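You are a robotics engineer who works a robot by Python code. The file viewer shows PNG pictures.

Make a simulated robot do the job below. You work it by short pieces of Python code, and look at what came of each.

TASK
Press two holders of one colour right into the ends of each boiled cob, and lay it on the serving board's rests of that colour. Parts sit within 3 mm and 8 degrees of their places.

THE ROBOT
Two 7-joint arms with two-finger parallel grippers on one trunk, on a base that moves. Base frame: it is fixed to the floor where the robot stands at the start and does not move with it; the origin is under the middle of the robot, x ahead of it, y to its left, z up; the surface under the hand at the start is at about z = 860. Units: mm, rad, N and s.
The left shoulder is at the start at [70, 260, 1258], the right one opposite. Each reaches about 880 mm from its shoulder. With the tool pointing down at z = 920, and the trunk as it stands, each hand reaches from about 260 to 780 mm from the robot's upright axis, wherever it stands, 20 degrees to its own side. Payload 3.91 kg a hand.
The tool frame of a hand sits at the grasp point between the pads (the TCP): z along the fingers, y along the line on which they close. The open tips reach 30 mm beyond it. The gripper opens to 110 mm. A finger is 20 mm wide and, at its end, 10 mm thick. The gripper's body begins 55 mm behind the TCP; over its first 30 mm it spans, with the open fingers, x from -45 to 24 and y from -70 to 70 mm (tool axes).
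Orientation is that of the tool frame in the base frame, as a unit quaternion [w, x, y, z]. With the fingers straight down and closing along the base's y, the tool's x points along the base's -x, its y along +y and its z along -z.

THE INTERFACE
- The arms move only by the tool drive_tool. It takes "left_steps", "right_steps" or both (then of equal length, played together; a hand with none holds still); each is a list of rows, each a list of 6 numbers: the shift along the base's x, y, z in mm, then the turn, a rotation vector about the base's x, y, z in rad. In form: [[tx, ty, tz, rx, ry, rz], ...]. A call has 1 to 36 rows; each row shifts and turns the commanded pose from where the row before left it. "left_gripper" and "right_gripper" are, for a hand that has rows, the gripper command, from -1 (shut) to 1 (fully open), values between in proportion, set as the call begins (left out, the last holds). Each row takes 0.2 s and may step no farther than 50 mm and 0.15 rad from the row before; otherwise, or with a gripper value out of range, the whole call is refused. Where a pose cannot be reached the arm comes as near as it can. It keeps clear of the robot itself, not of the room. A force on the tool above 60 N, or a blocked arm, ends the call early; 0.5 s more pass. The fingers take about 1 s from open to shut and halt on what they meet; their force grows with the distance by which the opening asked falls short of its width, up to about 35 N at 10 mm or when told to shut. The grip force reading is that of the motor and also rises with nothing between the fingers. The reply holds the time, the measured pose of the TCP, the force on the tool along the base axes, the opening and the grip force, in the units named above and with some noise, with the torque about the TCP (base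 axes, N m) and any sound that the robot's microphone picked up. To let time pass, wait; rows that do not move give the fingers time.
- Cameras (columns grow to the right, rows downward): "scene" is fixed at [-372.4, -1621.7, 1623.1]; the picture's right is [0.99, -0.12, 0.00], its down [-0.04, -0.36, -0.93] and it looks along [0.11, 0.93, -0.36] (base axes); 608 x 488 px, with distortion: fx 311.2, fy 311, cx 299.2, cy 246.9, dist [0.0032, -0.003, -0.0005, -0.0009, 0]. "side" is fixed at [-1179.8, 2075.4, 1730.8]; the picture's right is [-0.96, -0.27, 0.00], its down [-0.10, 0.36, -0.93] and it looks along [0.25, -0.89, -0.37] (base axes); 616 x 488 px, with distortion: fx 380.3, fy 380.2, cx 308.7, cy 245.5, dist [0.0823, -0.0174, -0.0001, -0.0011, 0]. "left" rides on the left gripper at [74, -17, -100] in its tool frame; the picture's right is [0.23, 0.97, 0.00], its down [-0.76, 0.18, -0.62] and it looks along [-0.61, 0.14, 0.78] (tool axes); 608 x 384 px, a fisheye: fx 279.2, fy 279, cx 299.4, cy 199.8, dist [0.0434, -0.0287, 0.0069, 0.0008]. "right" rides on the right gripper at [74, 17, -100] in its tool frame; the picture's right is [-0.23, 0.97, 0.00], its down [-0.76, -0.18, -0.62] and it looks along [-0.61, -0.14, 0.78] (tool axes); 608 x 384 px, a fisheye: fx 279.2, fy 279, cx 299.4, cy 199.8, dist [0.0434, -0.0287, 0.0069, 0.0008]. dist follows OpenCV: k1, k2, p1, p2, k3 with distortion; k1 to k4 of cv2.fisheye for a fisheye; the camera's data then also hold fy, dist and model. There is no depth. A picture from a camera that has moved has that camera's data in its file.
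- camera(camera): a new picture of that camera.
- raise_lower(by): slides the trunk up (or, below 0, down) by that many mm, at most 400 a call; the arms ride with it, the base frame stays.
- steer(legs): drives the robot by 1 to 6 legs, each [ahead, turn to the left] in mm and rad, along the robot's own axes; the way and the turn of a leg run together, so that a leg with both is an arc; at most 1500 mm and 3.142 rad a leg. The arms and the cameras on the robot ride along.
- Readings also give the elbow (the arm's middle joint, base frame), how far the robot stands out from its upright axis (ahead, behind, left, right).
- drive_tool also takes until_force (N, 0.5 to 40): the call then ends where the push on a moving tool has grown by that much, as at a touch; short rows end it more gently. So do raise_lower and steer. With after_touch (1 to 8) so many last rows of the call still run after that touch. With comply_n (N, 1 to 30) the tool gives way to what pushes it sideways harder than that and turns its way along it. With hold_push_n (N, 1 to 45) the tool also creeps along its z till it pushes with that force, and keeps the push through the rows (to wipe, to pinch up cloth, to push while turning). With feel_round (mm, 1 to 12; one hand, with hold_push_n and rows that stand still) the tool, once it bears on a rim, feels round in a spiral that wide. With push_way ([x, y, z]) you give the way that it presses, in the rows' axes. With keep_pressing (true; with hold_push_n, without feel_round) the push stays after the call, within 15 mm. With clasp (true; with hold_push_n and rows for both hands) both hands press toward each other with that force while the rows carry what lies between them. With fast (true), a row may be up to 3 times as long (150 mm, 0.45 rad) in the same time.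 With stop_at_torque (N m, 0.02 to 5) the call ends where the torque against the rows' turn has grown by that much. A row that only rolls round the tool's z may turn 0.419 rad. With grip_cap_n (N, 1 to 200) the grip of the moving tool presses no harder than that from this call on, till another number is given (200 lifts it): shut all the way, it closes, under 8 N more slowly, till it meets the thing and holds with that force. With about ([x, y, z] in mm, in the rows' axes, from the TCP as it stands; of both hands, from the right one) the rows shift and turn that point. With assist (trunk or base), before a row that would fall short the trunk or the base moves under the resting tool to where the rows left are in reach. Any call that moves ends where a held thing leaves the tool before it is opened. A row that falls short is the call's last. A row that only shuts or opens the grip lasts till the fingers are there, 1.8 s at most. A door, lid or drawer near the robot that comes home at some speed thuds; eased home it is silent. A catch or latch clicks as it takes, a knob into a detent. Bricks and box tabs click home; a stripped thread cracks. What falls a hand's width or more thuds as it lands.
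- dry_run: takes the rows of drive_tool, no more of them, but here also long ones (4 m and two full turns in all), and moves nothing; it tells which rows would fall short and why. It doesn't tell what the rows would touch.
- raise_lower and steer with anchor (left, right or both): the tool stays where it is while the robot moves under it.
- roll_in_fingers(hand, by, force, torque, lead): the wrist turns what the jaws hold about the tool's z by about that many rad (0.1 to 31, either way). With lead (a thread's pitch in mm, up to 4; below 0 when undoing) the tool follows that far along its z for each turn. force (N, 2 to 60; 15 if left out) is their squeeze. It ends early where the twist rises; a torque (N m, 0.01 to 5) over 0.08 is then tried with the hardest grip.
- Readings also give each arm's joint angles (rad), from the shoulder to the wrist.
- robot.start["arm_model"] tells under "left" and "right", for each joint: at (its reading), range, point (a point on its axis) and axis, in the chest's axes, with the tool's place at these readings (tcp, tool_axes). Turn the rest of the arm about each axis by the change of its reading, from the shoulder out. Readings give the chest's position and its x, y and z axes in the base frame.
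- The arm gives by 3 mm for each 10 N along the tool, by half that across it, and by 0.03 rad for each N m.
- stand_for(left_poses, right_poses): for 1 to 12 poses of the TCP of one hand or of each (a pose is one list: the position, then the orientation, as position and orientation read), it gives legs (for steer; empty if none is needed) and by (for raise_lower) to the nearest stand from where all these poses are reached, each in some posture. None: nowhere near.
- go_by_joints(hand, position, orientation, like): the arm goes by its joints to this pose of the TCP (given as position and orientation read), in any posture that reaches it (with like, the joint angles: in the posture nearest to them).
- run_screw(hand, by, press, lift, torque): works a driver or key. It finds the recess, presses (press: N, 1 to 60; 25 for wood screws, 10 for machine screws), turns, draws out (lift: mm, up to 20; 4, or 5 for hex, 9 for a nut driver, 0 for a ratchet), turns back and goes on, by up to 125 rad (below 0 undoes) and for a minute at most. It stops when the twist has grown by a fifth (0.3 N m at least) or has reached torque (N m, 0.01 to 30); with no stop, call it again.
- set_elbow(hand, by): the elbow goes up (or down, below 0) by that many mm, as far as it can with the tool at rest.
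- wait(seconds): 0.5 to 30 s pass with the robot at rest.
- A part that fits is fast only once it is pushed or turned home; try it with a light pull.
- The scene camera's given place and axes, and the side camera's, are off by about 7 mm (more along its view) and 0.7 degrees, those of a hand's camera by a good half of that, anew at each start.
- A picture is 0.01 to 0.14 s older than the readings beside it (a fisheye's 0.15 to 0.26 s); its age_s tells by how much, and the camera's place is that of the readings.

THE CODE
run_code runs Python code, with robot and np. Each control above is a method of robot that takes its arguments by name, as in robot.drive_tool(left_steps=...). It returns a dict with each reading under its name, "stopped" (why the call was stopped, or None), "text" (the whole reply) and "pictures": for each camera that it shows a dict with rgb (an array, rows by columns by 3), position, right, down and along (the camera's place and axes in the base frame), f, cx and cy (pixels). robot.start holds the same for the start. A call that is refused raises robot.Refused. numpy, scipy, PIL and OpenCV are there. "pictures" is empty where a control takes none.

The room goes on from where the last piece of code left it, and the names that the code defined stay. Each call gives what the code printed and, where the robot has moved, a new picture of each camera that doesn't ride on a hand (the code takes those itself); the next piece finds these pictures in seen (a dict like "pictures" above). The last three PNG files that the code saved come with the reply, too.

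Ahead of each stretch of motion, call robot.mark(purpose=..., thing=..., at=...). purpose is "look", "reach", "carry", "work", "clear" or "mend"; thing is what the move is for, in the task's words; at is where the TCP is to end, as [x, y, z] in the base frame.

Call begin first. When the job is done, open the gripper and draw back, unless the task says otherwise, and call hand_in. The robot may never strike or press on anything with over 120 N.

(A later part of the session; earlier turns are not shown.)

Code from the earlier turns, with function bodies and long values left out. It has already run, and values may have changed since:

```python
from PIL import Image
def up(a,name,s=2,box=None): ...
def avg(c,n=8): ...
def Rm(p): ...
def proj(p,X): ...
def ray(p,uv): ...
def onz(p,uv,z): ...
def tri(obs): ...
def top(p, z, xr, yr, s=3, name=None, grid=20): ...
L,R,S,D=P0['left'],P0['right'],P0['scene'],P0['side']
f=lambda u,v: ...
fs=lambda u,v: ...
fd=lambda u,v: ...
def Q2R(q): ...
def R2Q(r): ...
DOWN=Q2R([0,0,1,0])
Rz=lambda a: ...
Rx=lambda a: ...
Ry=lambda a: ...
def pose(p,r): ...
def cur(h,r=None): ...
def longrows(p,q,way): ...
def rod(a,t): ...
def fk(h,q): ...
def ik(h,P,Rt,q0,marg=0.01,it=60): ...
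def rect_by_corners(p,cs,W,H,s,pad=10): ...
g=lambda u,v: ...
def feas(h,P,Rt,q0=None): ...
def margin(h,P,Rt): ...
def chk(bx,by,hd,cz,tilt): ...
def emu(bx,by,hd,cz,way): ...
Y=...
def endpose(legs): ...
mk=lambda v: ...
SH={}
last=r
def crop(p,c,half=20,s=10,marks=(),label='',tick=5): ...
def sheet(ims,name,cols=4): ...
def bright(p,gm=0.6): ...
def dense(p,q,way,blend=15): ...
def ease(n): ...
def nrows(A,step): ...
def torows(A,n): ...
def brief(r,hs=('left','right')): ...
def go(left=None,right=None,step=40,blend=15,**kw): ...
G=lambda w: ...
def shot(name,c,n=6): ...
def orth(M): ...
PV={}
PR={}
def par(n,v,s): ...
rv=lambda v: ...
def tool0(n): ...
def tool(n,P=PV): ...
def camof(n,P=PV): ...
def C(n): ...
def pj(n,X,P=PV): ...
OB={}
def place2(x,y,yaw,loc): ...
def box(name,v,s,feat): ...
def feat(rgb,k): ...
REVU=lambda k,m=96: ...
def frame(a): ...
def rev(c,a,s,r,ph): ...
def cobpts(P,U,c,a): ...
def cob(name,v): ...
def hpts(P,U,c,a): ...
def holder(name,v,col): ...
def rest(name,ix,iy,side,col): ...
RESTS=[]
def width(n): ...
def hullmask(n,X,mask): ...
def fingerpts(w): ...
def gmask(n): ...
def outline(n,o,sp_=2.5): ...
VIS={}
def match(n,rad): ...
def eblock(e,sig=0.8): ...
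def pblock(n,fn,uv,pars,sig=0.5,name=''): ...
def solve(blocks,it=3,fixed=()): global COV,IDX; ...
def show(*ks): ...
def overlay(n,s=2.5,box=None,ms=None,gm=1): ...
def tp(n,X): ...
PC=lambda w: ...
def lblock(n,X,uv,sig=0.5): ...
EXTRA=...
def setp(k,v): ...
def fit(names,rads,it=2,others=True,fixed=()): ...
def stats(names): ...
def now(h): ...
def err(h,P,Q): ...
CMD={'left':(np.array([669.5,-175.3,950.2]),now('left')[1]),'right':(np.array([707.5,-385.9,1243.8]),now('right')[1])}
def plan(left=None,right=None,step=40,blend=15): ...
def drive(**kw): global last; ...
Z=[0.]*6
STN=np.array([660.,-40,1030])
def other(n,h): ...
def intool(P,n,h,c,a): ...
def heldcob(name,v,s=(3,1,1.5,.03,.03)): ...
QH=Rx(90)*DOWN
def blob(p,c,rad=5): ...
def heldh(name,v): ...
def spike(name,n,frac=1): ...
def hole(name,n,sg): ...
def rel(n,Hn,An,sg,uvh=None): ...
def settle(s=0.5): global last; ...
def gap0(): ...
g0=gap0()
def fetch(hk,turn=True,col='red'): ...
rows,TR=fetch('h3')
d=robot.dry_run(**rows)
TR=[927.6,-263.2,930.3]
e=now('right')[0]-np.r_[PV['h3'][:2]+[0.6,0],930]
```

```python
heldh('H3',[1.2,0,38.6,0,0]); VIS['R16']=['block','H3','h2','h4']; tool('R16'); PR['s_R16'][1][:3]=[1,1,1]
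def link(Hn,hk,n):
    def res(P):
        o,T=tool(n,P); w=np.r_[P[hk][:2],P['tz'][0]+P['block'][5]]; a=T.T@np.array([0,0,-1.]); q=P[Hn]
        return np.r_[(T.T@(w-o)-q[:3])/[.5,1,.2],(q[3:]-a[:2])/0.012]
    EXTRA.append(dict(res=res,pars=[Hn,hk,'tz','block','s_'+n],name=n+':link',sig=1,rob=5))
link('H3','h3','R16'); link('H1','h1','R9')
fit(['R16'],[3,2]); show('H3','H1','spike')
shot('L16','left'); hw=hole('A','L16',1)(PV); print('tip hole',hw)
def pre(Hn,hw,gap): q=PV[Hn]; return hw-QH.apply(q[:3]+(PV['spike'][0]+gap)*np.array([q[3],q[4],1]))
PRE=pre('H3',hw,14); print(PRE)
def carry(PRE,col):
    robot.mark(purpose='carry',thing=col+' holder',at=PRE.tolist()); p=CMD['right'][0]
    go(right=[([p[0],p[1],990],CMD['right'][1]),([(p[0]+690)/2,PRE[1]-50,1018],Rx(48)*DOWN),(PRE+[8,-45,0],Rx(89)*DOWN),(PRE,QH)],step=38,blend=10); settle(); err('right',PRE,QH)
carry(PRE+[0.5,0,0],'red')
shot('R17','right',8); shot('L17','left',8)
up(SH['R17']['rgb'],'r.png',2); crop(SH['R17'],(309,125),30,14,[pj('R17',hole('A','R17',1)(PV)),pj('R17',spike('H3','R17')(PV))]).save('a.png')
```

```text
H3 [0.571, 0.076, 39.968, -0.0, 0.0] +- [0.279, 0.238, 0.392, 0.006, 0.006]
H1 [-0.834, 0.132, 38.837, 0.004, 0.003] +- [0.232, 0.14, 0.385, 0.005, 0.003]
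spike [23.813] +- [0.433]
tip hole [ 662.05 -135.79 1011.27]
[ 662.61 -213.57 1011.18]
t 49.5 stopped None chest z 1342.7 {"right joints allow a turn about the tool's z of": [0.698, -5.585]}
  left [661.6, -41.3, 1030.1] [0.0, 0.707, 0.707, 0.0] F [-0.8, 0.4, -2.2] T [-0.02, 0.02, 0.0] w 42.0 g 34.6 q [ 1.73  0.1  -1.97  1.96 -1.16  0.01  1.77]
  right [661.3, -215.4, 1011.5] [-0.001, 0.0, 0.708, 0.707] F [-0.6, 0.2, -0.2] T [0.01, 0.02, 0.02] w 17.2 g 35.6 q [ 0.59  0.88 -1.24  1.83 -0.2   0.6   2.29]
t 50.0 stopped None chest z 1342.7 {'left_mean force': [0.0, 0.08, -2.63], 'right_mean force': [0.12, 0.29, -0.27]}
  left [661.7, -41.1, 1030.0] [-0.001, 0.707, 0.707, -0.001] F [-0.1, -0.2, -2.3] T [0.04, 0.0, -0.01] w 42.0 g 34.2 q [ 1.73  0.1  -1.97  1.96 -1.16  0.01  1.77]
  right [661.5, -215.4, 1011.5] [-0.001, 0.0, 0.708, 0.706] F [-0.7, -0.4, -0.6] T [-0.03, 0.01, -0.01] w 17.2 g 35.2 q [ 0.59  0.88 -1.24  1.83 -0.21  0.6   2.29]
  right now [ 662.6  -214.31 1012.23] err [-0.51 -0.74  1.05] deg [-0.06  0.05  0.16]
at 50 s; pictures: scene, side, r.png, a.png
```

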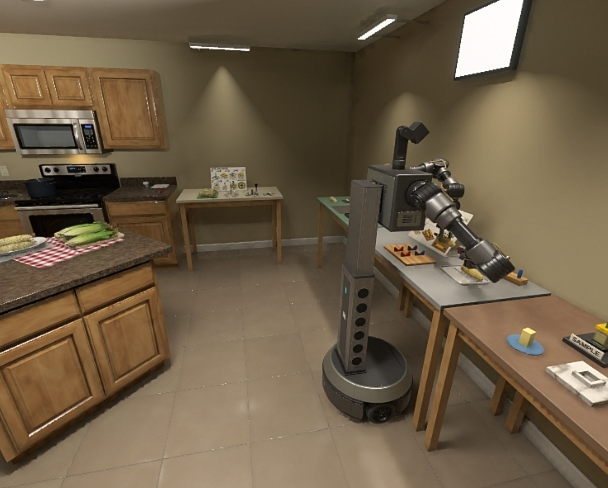

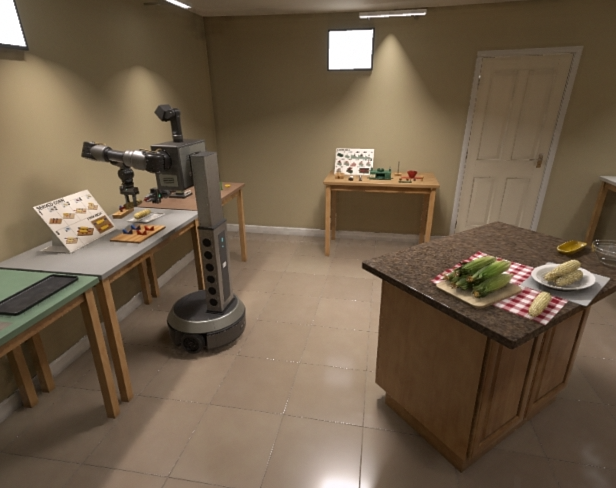

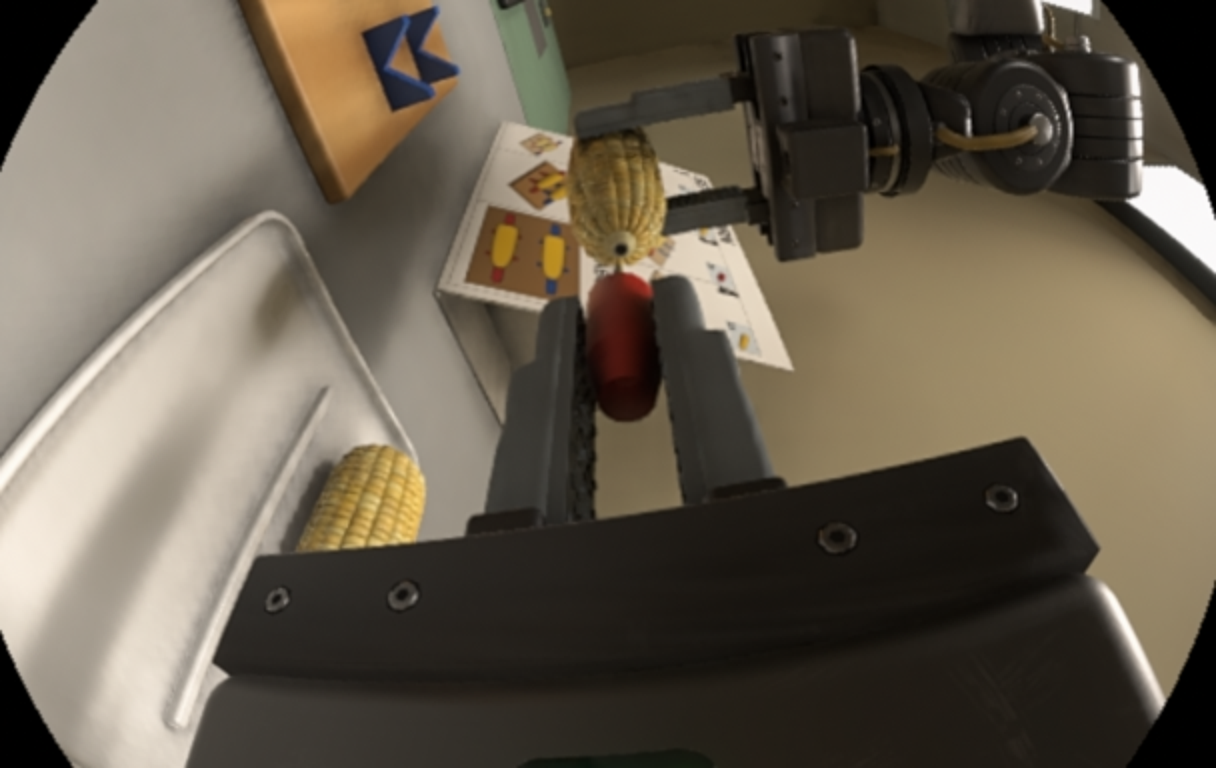

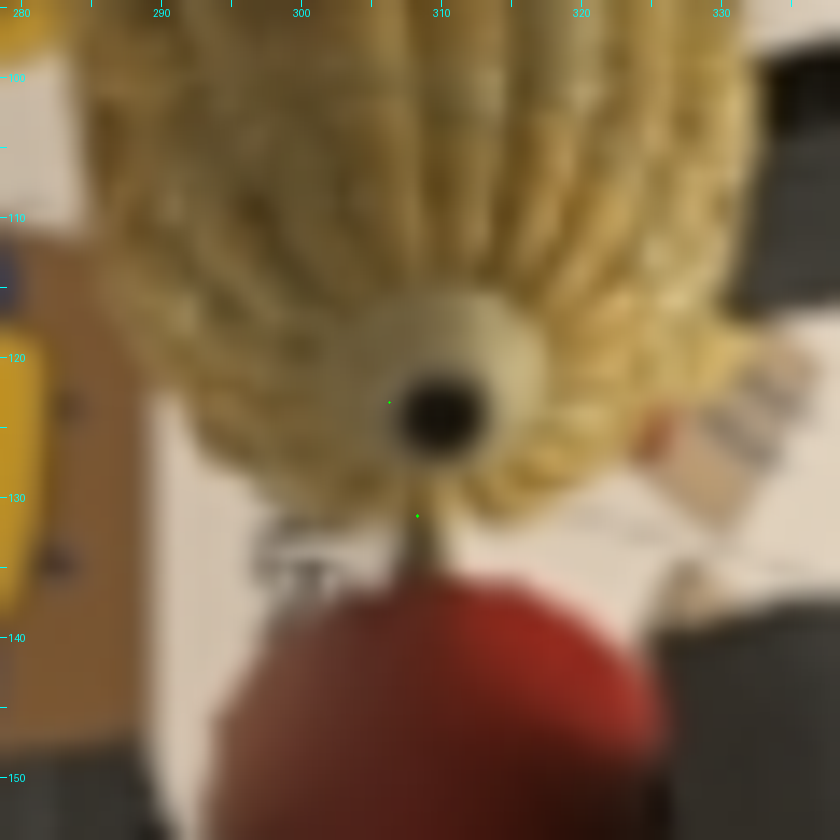

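```python
PR['ends'][1][1]=2.5
uvh=blob(SH['R17'],(310,124),4); print(uvh)
VIS['R17']=['H3','board']+RESTS; VIS['L17']=['board','block','A','h2']
SH['L17']['ex']=[[(750,0),(920,0),(900,100),(750,100)],[(740,690),(820,480),(860,480),(860,690)]]
tool('R17');tool('L17')
for n in ['R17','L17','R11','L11','L10']: PR['s_'+n][1][:3]=0.7
EXTRA.append(pblock('R17',hole('A','R17',1),(310.05,124.2),['A','cobshape','ends','s_L17'],0.2,'hole'))
fit(['R17','L17'],[3,2]); stats(['R17','L17']); show('A','H3','ends','s_R17','s_L17','s_R11','s_L11','cobshape')
d,ax,ha=rel('R17','H3','A',1,(310.05,124.2)); rel('R11','H1','A',-1,(308.25,130.55))
def lf(n):
    o,T=tool(other(n,'left')); w=42/2+1
    return pj(n,o+np.array([[x,s*y,z] for x in(-10,10) for s in(-1,1) for y in (w,w+10) for z in(30,10,-20,-50)])@T.T)
sheet([crop(bright(SH[n]),(330,85),(55,45),7,lf(n)) for n in ['R11','R17']],'a.png')
```

```text
[309.94 124.33]
R17 H3 25 0.01/0.13 board 81 0.02/0.13
L17 board 100 -0.13/0.13 block 59 -0.10/0.16 A 72 0.36/0.50 h2 19 0.12/0.25
A [-13.295, 0.141, 18.387, -0.002, -0.015] +- [0.277, 0.089, 0.368, 0.001, 0.003]
H3 [0.977, 0.098, 39.643, 0.001, 0.001] +- [0.266, 0.204, 0.403, 0.005, 0.005]
ends [0.065, 5.305] +- [0.5, 1.191]
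s_R17 [-0.097, 0.702, -0.605, 0.001, -0.0, -0.001] +- [0.384, 0.539, 0.442, 0.001, 0.001, 0.001]
s_L17 [-0.736, 1.071, 0.285, -0.0, -0.001, -0.002] +- [0.361, 0.322, 0.302, 0.001, 0.001, 0.001]
s_R11 [0.321, 0.838, -0.574, 0.001, 0.001, 0.001] +- [0.322, 0.46, 0.413, 0.001, 0.001, 0.001]
s_L11 [-0.298, -0.345, 0.933, -0.001, -0.001, -0.001] +- [0.308, 0.334, 0.336, 0.001, 0.001, 0.001]
cobshape [164.68, 6.937, 12.713, 15.353, 19.718, 21.271, 21.734, 21.988, 21.868, 20.861, 19.065, 17.11, 13.914, 9.695, 4.814] +- [0.463, 0.222, 0.297, 0.126, 0.069, 0.062, 0.057, 0.062, 0.082, 0.073, 0.096, 0.156, 0.213, 0.358, 0.612]
hole by model [ 661.09 -140.26 1013.28] by ray [ 661.14 -140.26 1013.35]
tip->hole [-0.23 10.42  1.63] cob axis [0.003, 1.0, -0.015] holder axis [-0.003, 1.0, 0.0] hole in tool [ 1.22  1.75 73.35]
hole by model [ 660.58 -110.77 1012.5 ] by ray [ 660.64 -110.77 1012.58]
tip->hole [-0.6   4.15 -0.19] cob axis [-0.001, 1.0, 0.015] holder axis [-0.004, 1.0, 0.006] hole in tool [ 0.25  0.09 65.95]
at 50 s; pictures: a.png
```

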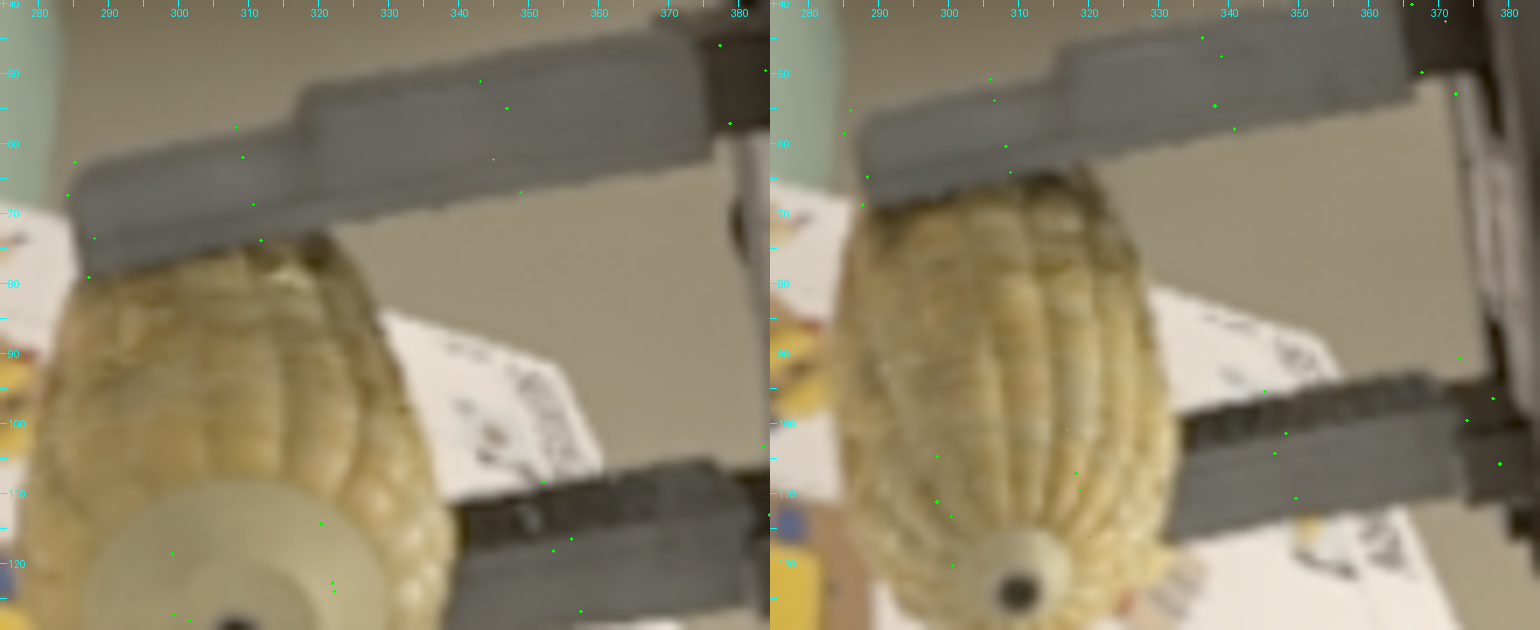

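```python
g0=gap0()
robot.mark(purpose='work',thing='red holder into the cob',at=(now('right')[0]+[0,34,1.6]).tolist())
r=drive(right_steps=[[0,2,1.1,0,0,0],[0,3,0.5,0,0,0]]+[[0,3.5,0,0,0,0]]*4+[Z],until_force=7); print('travel',gap0()-g0)
shot('R18','right'); shot('L18','left')
sheet([crop(SH['R18'],(309,130),35,10),crop(SH['R18'],(309,150),70,5)],'a.png')
```

```text
t 51.9 stopped stopped in row 7 (right hand): the force on the tool changed by as much as was asked; the commanded pose now lies on the row's line, as far along as the tool got chest z 1342.7 {"right joints allow a turn about the tool's z of": [0.698, -5.585], 'stopped in row 7 (right hand)': "the force on the tool changed by as much as was asked; the commanded pose now lies on the row's line, as far along as the tool got"}
  left [661.4, -37.6, 1028.3] [-0.004, 0.706, 0.708, 0.001] F [0.8, 0.6, -1.6] T [0.01, 0.0, 0.01] w 42.0 g 34.4 q [ 1.73  0.1  -1.97  1.96 -1.16  0.01  1.77]
  right [663.5, -202.3, 1013.3] [-0.003, 0.0, 0.708, 0.706] F [0.2, -1.3, -1.3] T [-0.03, 0.01, 0.0] w 17.2 g 35.5 q [ 0.6   0.86 -1.24  1.83 -0.22  0.57  2.3 ]
  rebased right [ 664.37 -201.89 1013.82] rows would give [ 663.11 -194.57 1012.78]
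travel [2.3 9.6 3.5]
at 52 s; pictures: scene, side, a.png
```

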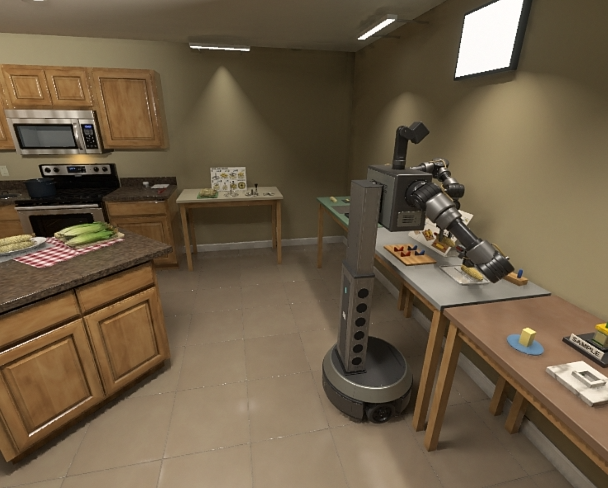

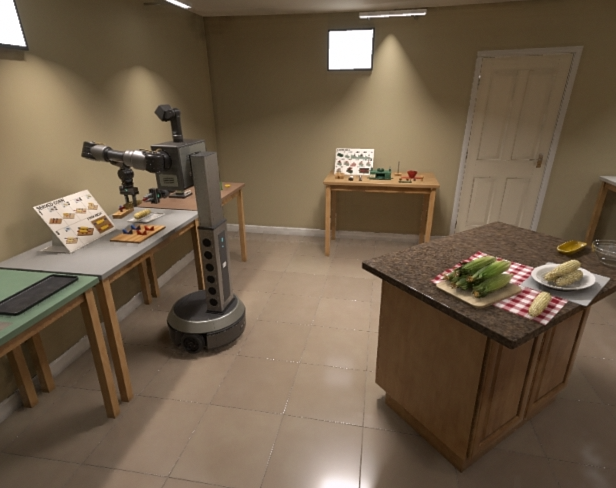

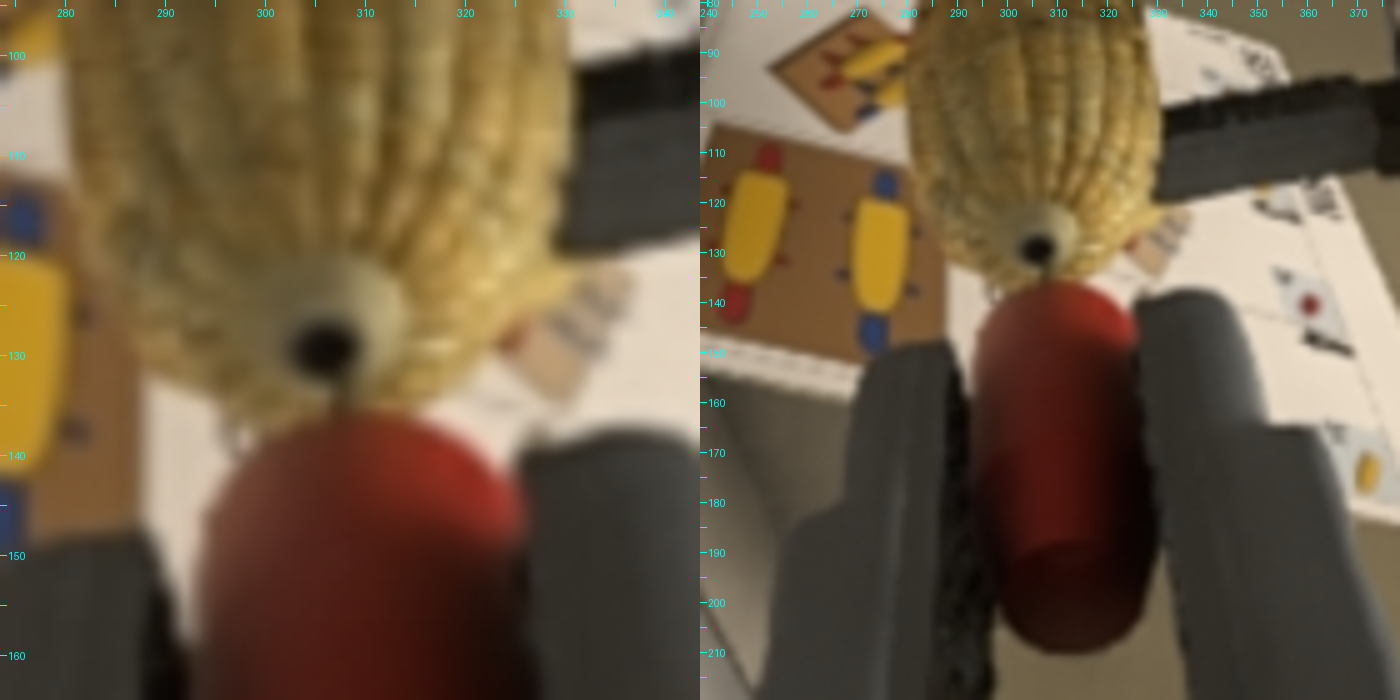

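```python
settle(); shot('R18','right',8); shot('L18','left',8)
uvh=blob(SH['R18'],(306,129),3); print(uvh, 'tip px',pj('R18',spike('H3','R18')(PV)), 'travel',gap0()-g0)
def lateral(n,Hn,uvh,gap):
    o,T=tool(n); c=C(n); v=ray(c,uvh); tw=spike(Hn,n)(PV); a=T[:,2]
    hw=c['position']+v*((tw+gap*a-c['position'])@a)/(v@a); return hw-tw
for gp_ in (0,1): print(lateral('R18','H3',uvh,gp_))
print(tool0('R17')[0],tool0('R18')[0],tool0('L17')[0],tool0('L18')[0])
crop(SH['R18'],(309,130),20,20,[pj('R18',spike('H3','R18')(PV)),uvh]).save('a.png')
```

```text
t 52.4 stopped None chest z 1342.7 {'left_mean force': [0.24, 0.57, -2.01], 'right_mean force': [-0.12, -0.74, -0.35]}
  left [661.3, -37.6, 1028.3] [-0.004, 0.706, 0.708, 0.001] F [0.0, 0.3, -1.7] T [-0.03, -0.02, 0.03] w 42.0 g 35.4 q [ 1.73  0.1  -1.97  1.96 -1.16  0.01  1.77]
  right [663.5, -202.3, 1013.5] [-0.001, 0.0, 0.708, 0.706] F [-0.1, 0.3, -0.1] T [-0.01, -0.01, 0.02] w 17.2 g 34.6 q [ 0.6   0.86 -1.24  1.83 -0.22  0.57  2.3 ]
[306.06 129.59] tip px [308.2  131.45] travel [2.4 9.6 3.7]
[-1.57 -0.   -1.04]
[-1.13  1.   -1.11]
[ 662.6  -214.31 1012.23] [ 664.38 -201.89 1013.96] [ 662.03  -40.39 1030.06] [ 662.06  -37.65 1031.15]
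at 52 s; pictures: scene, side, a.png
```

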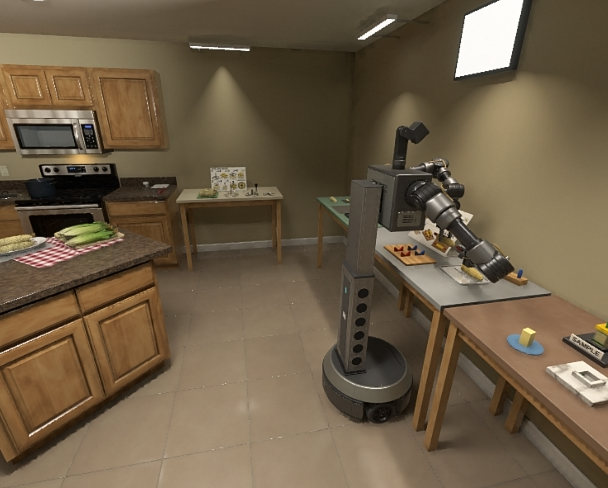

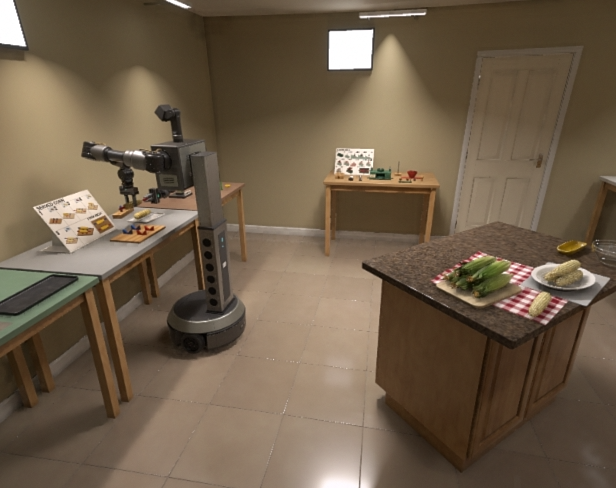

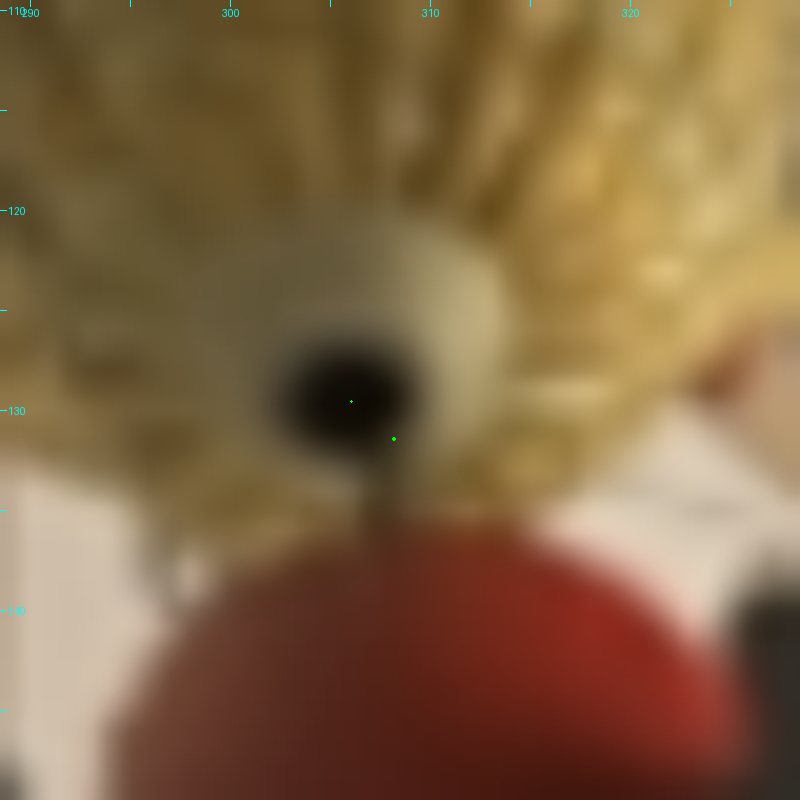

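```python
robot.mark(purpose='work',thing='red holder into the cob',at=(now('right')[0]+[-1.6,24,-1]).tolist())
g1=gap0()
r=drive(right_steps=[[-1.7,-0.6,-1.0,0,0,0]]+[Z]*3); print('travel',gap0()-g1)
shot('R19','right',8); shot('L19','left',4)
uvh=blob(SH['R19'],(307.5,131),3); print(uvh)
for gp_ in (0,1): print(lateral('R19','H3',uvh,gp_))
crop(SH['R19'],(309,130),20,20,[pj('R19',spike('H3','R19')(PV)),uvh]).save('a.png')
```

```text
t 53.2 stopped None chest z 1342.7 {'left_mean force': [-0.49, 0.17, -2.27], 'right_mean force': [-0.36, 0.05, -0.37], "right joints allow a turn about the tool's z of": [0.698, -5.585]}
  left [661.3, -37.6, 1028.2] [-0.004, 0.706, 0.708, 0.001] F [-0.1, -0.3, -1.8] T [0.03, 0.03, 0.0] w 42.0 g 34.2 q [ 1.73  0.1  -1.97  1.96 -1.16  0.01  1.77]
  right [662.4, -203.3, 1012.1] [-0.001, 0.0, 0.708, 0.706] F [-0.1, 0.0, 0.3] T [-0.01, 0.0, 0.01] w 17.2 g 35.0 q [ 0.59  0.86 -1.24  1.83 -0.21  0.57  2.3 ]
travel [-1.1 -1.  -1.3]
[305.81 131.77]
[-0.12 -0.   -1.51]
[ 0.34  1.   -1.59]
at 53 s; pictures: scene, side, a.png
```

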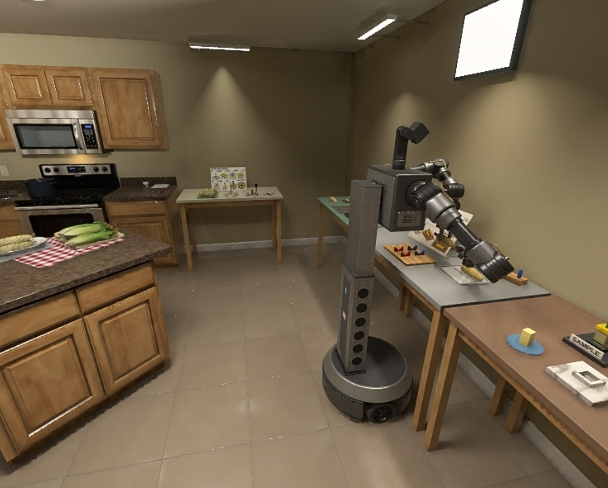

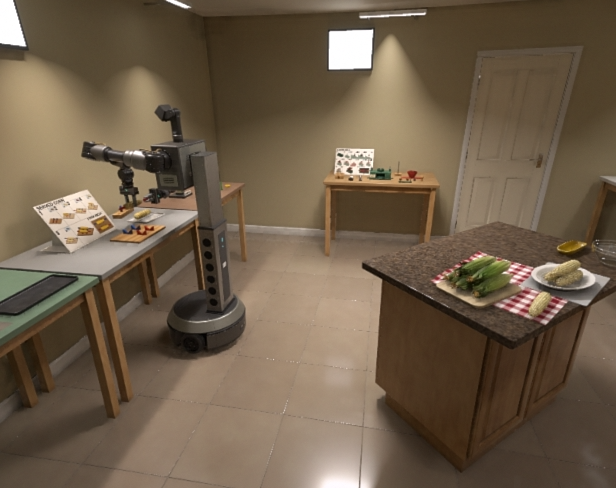

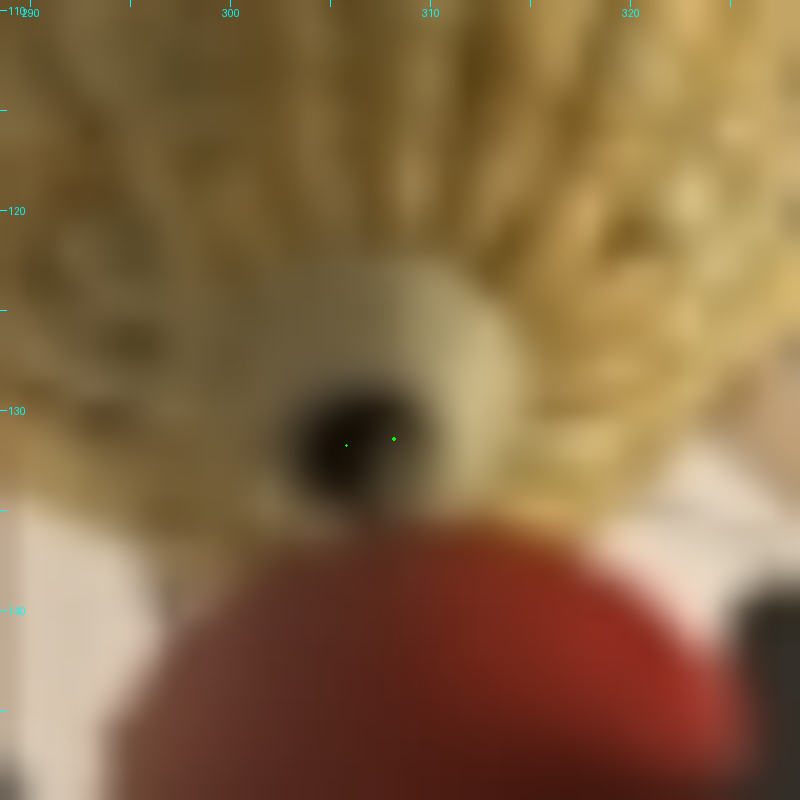

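```python
r=drive(right_steps=[[0,0.2,-0.9,0,0,0],[0,1,0,0,0,0],[0,2,0,0,0,0]]+[[0,3,0,0,0,0]]*3,until_force=7); print('travel',gap0()-g1)
shot('R20','right'); shot('L20','left',4)
sheet([crop(SH['R20'],(309,130),35,10),crop(SH['R20'],(309,150),70,5)],'a.png')
```

```text
t 54.7 stopped None chest z 1342.7 {"right joints allow a turn about the tool's z of": [0.698, -5.585]}
  left [662.5, -36.0, 1029.9] [-0.005, 0.706, 0.709, 0.002] F [0.2, 4.8, -1.4] T [0.02, 0.01, 0.11] w 42.0 g 34.4 q [ 1.73  0.1  -1.97  1.96 -1.16  0.01  1.78]
  right [662.5, -191.3, 1012.2] [-0.002, -0.001, 0.708, 0.706] F [-0.3, -3.7, 0.2] T [-0.06, -0.01, 0.0] w 17.2 g 34.7 q [ 0.59  0.83 -1.24  1.83 -0.22  0.55  2.29]
travel [-2.2  9.4 -2.9]
at 55 s; pictures: scene, side, a.png
```

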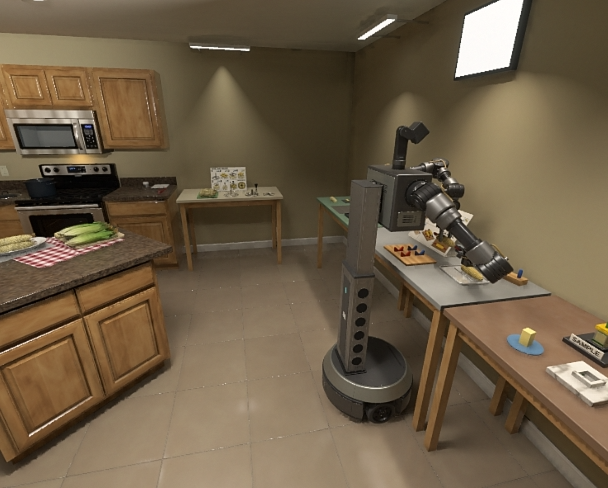

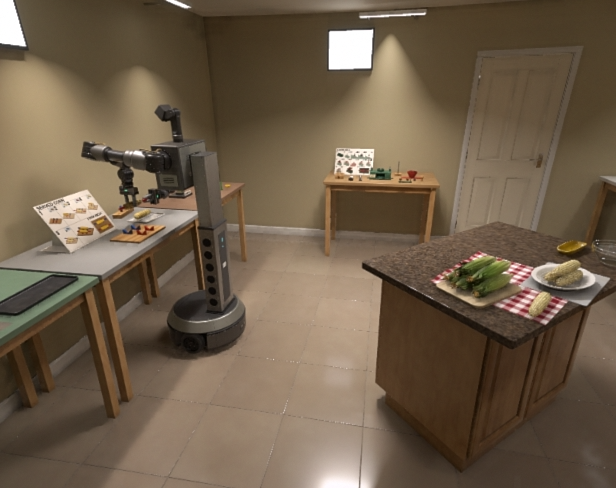

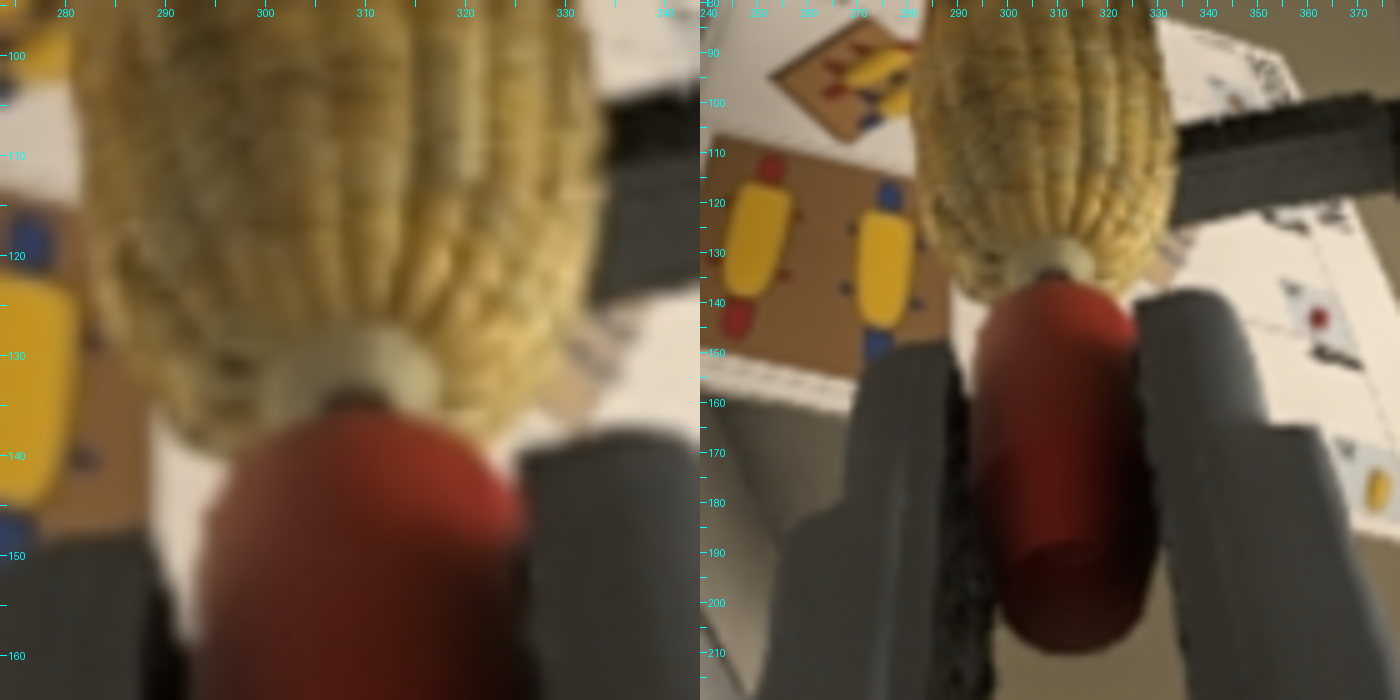

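```python
r=drive(right_steps=[[0,4,0,0,0,0]]*6+[[0,3,0,0,0,0]]*3,until_force=26); print('travel',gap0()-g1)
shot('R21','right'); shot('L21','left',4)
sheet([crop(SH['R21'],(309,150),70,5),crop(SH['L21'],(315,70),70,5)],'a.png')
```

```text
t 56.9 stopped None chest z 1342.7 {"right joints allow a turn about the tool's z of": [0.698, -5.585], 'heard': 'snap'}
  left [662.0, -27.3, 1029.1] [-0.01, 0.705, 0.71, 0.008] F [2.1, 26.6, 0.4] T [0.16, -0.03, 0.06] w 42.0 g 34.7 q [ 1.73  0.11 -1.98  1.96 -1.17  0.01  1.77]
  right [663.6, -168.2, 1010.5] [-0.003, 0.0, 0.709, 0.705] F [-1.4, -27.0, -1.5] T [0.09, 0.0, 0.18] w 17.2 g 35.0 q [ 0.6   0.78 -1.24  1.83 -0.22  0.5   2.29]
travel [-0.6 23.8 -3.8]
at 57 s; pictures: scene, side, a.png
```

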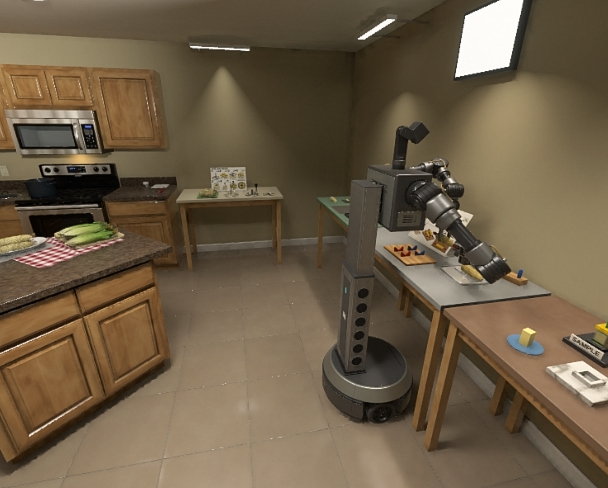

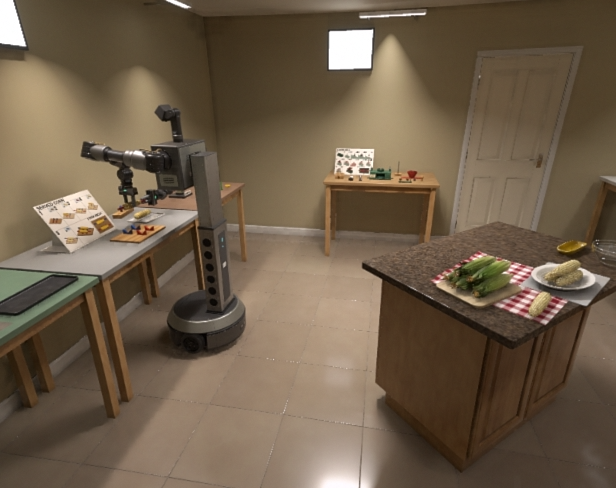

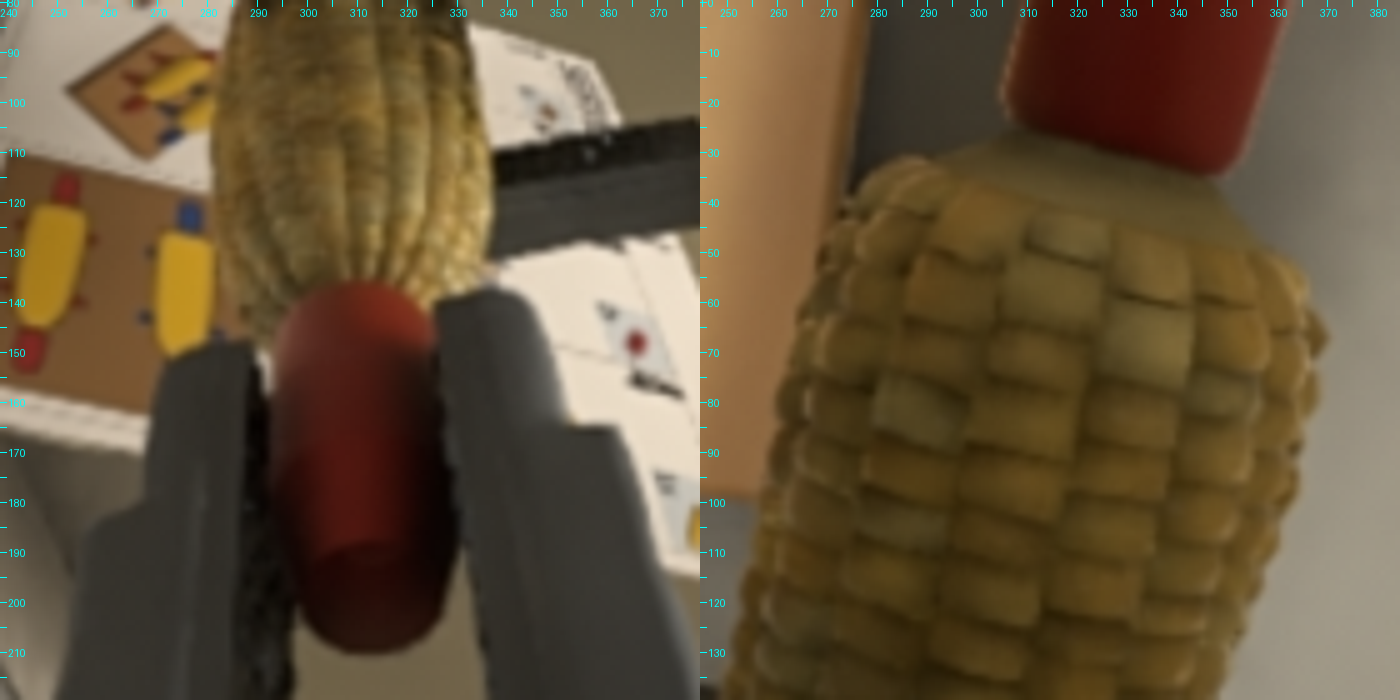

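```python
robot.mark(purpose='work',thing='red holder, light pull to check',at=(now('right')[0]+[0,-12,0]).tolist())
r=drive(right_steps=[[0,-7,0,0,0,0]]*3+[[0,-3,0,0,0,0],[0,-1.5,0,0,0,0]]+[Z]*2); tv=gap0()-g1; print('travel',tv, gap0())
shot('R22','right'); shot('L22','left')
if tv[1]>22.5 and r['right_mean force'][1]>2.5:
    robot.mark(purpose='clear',thing='red holder',at=(now('right')[0]+[0,-60,0]).tolist())
    drive(right_steps=[Z],right_gripper=G(36))
shot('R23','right'); shot('L23','left')
o,T=tool('L22'); print('tip holder shoulder in left tool',T.T@(spike('H3','R22',0)(PV)-o))
o,T=tool('L14'); print('butt holder shoulder in left tool',T.T@(spike('H1','R14',0)(PV)-o), 'butt by model',T.T@(hole('A','L14',-1)(PV)-o))
sheet([crop(SH['R22'],(309,150),70,5),crop(SH['R23'],(309,150),70,5)],'a.png')
```

```text
t 58.3 stopped None chest z 1342.7 {'left_mean force': [0.14, -7.0, -3.51], 'right_mean force': [-1.02, 6.93, 1.35], "right joints allow a turn about the tool's z of": [0.698, -5.585]}
  left [662.0, -41.1, 1029.1] [-0.003, 0.706, 0.708, 0.001] F [0.8, -6.3, -2.9] T [0.01, -0.05, 0.07] w 42.0 g 34.6 q [ 1.73  0.09 -1.97  1.95 -1.16  0.01  1.78]
  right [661.3, -180.6, 1012.0] [-0.003, -0.001, 0.706, 0.708] F [-1.0, 6.8, 1.4] T [0.07, -0.01, 0.06] w 17.2 g 34.9 q [ 0.59  0.81 -1.23  1.83 -0.23  0.53  2.28]
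travel [-2.9 25.2 -2.3] [  -0.7 -139.5  -17.1]
t 60.3 stopped None chest z 1342.7 {'left_mean force': [0.34, -0.48, -2.27], 'right_mean force': [-0.21, 0.39, 0.0], "right joints allow a turn about the tool's z of": [0.873, -5.585]}
  left [661.1, -37.0, 1028.8] [-0.004, 0.706, 0.709, 0.002] F [-1.1, -0.2, -1.3] T [0.0, 0.0, 0.01] w 42.0 g 34.4 q [ 1.73  0.1  -1.97  1.96 -1.16  0.01  1.77]
  right [663.2, -177.6, 1011.1] [-0.003, -0.001, 0.705, 0.709] F [0.2, 0.4, 0.5] T [0.01, 0.0, 0.0] w 36.2 g 0.2 q [ 0.59  0.8  -1.23  1.83 -0.23  0.53  2.28]
tip holder shoulder in left tool [-99.69  -1.02  18.05]
butt holder shoulder in left tool [71.31  2.29 17.49] butt by model [69.11  0.31 19.61]
at 60 s; pictures: scene, side, a.png
```

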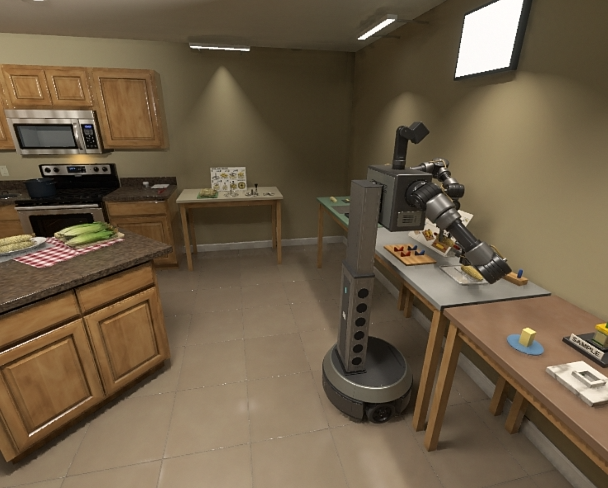

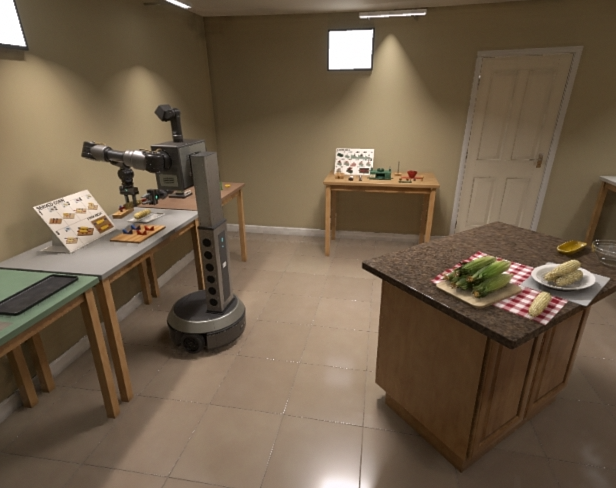

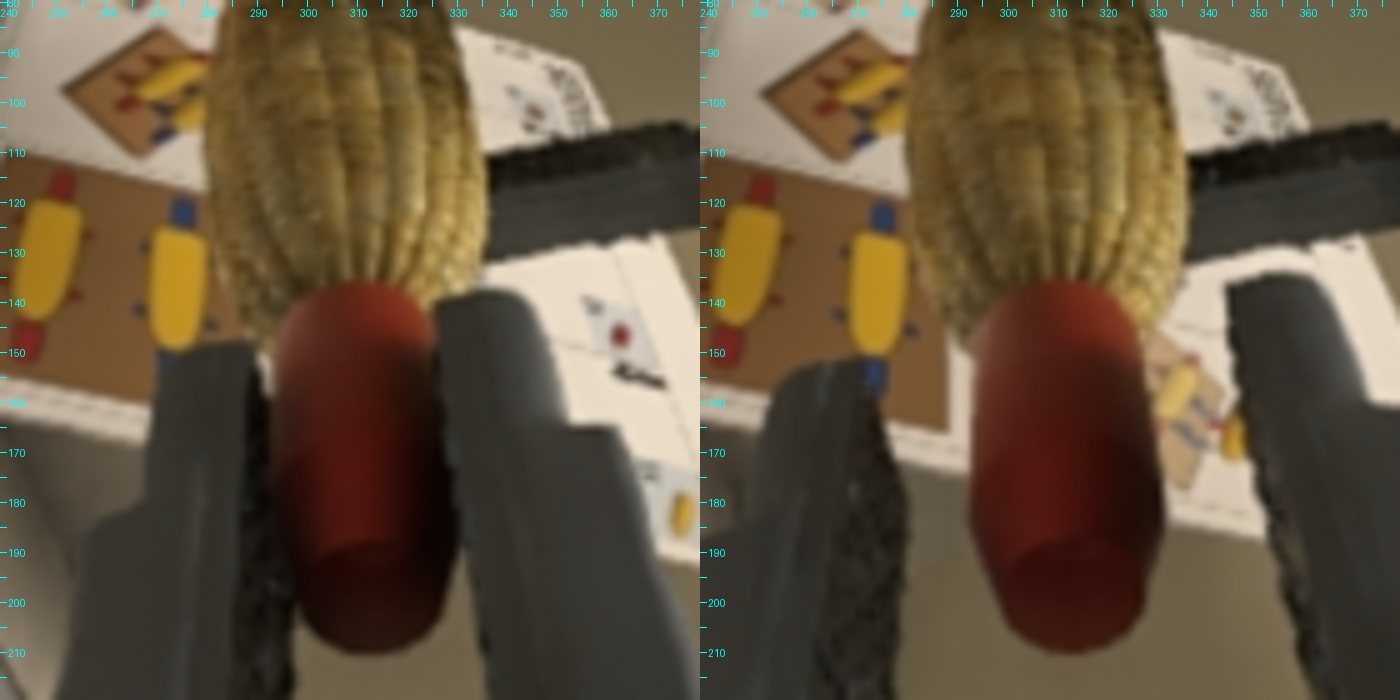

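```python
par('restd',[0,0,0],[3,3,2])
def rest(name,ix,iy,side,col):
    def fn(P,U,n):
        q=P['rest']; e=P['restd']*iy; b=P['board']; px=np.array([0,q[3],q[3],q[3]-q[6]-e[2],0]); pz=np.array([0,0,q[4]+e[0],q[4]+e[0],q[5]+e[1]]); i=U[:,0].astype(int)
        return place2(b[0],b[1],b[2],np.c_[q[7]+ix*q[0]+side*px[i],q[8]+iy*q[1]+U[:,1]*q[2],P['tz'][0]+b[5]+pz[i]])
    OB[name]=dict(f=fn,U=np.array([[i,t] for i in range(5) for t in(-.5,.5)]),pars=['rest','restd','board','tz'],feat=col)
for ix,col in [(-1,'red'),(1,'blue')]:
    for iy in(-1,1):
        for sd in(-1,1): rest('r%s%d%d'%(col,iy,sd),ix,iy,sd,col)
fit(list(VIS),[3,2]); show('rest','restd','board','tz','A','ends','cobshape')
def rectf(p,cs,W=296,H=196): return rect_by_corners(p,cs,W,H,4)
ims=[]
for p,cs in [(L,[g(852,492),g(1357,537),g(1315,838),g(851,796)]),(SH['L1'],[f(841,515),f(626,495),f(643,372),f(843,391)])]:
    a=rectf(p,cs).astype(float); x=np.arange(a.shape[1])/4-10-148
    def edges(sig,th): m=sig>th; k=np.flatnonzero(m[1:]!=m[:-1]); return np.round(x[k],1)
    lum=a.mean(2); s=lum[420:440].mean(0); print('board',edges(s,(s[:15].mean()+s[100:200].mean())/2))
    bl=a[...,2]-a[...,0]; rd=a[...,0]-1.6*a[...,1]
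    for nm,F,y0 in [('blue',bl,(98-47+10)*4),('red',rd,(98+47+10)*4)]:
        s=F[y0-8:y0+8].mean(0); bg=s[60:90].mean(); print(nm,'holders',edges(s,(s.max()+bg)/2))
        for dy in(-26,26):
            s=F[y0+dy*4-5:y0+dy*4+5].mean(0)[:]; s[:200]=s[200]; s[-200:]=s[-200]; print('  rests',edges(s,(s.max()+bg)/2))
    ims.append(Image.fromarray(a.astype(np.uint8)).resize((950,650)))
sheet(ims,'a.png',1)
```

```text
rest [48.102, 42.222, 11.056, 29.435, 29.258, 5.721, 5.072, -0.14, -0.619] +- [0.098, 0.083, 0.153, 0.085, 0.239, 0.317, 0.391, 0.106, 0.127]
restd [-0.047, -0.091, 0.051] +- [0.2, 0.293, 0.365]
board [526.755, 101.566, 0.086, 195.53, 294.776, 15.457] +- [0.262, 0.293, 0.001, 0.27, 0.407, 0.235]
tz [862.485] +- [0.348]
A [-13.15, 0.134, 18.388, -0.002, -0.016] +- [0.285, 0.089, 0.368, 0.001, 0.003]
ends [-0.017, 5.668] +- [0.503, 1.182]
cobshape [164.444, 7.777, 9.754, 16.309, 19.69, 21.281, 21.73, 21.98, 21.847, 20.858, 19.075, 17.081, 13.955, 9.743, 4.737] +- [0.479, 0.373, 0.42, 0.13, 0.068, 0.061, 0.057, 0.062, 0.081, 0.074, 0.096, 0.158, 0.219, 0.377, 0.687]
board [-149.2  149. ]
blue holders [-129.   -83.8   82.5  128. ]
  rests [-48.5 -38.   33.8  47. ]
  rests [-45.5 -40.   34.   46.5]
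red holders [-129.2  -84.2   83.   128. ]
  rests [-47.8 -38.   34.   46.8]
  rests [-46.  -38.5  34.   47. ]
board [-148.5  147.5]
blue holders [-129.2  -84.2   83.   127.2]
  rests [-46.8 -39.2  33.8  46.8]
  rests [-44.5 -40.8  33.8  47. ]
red holders [-127.5  -83.5   82.2  126.8]
  rests [-48.5 -36.5  33.2  47. ]
  rests [-48.2 -36.   33.8  46.8]
at 60 s; pictures: a.png
```

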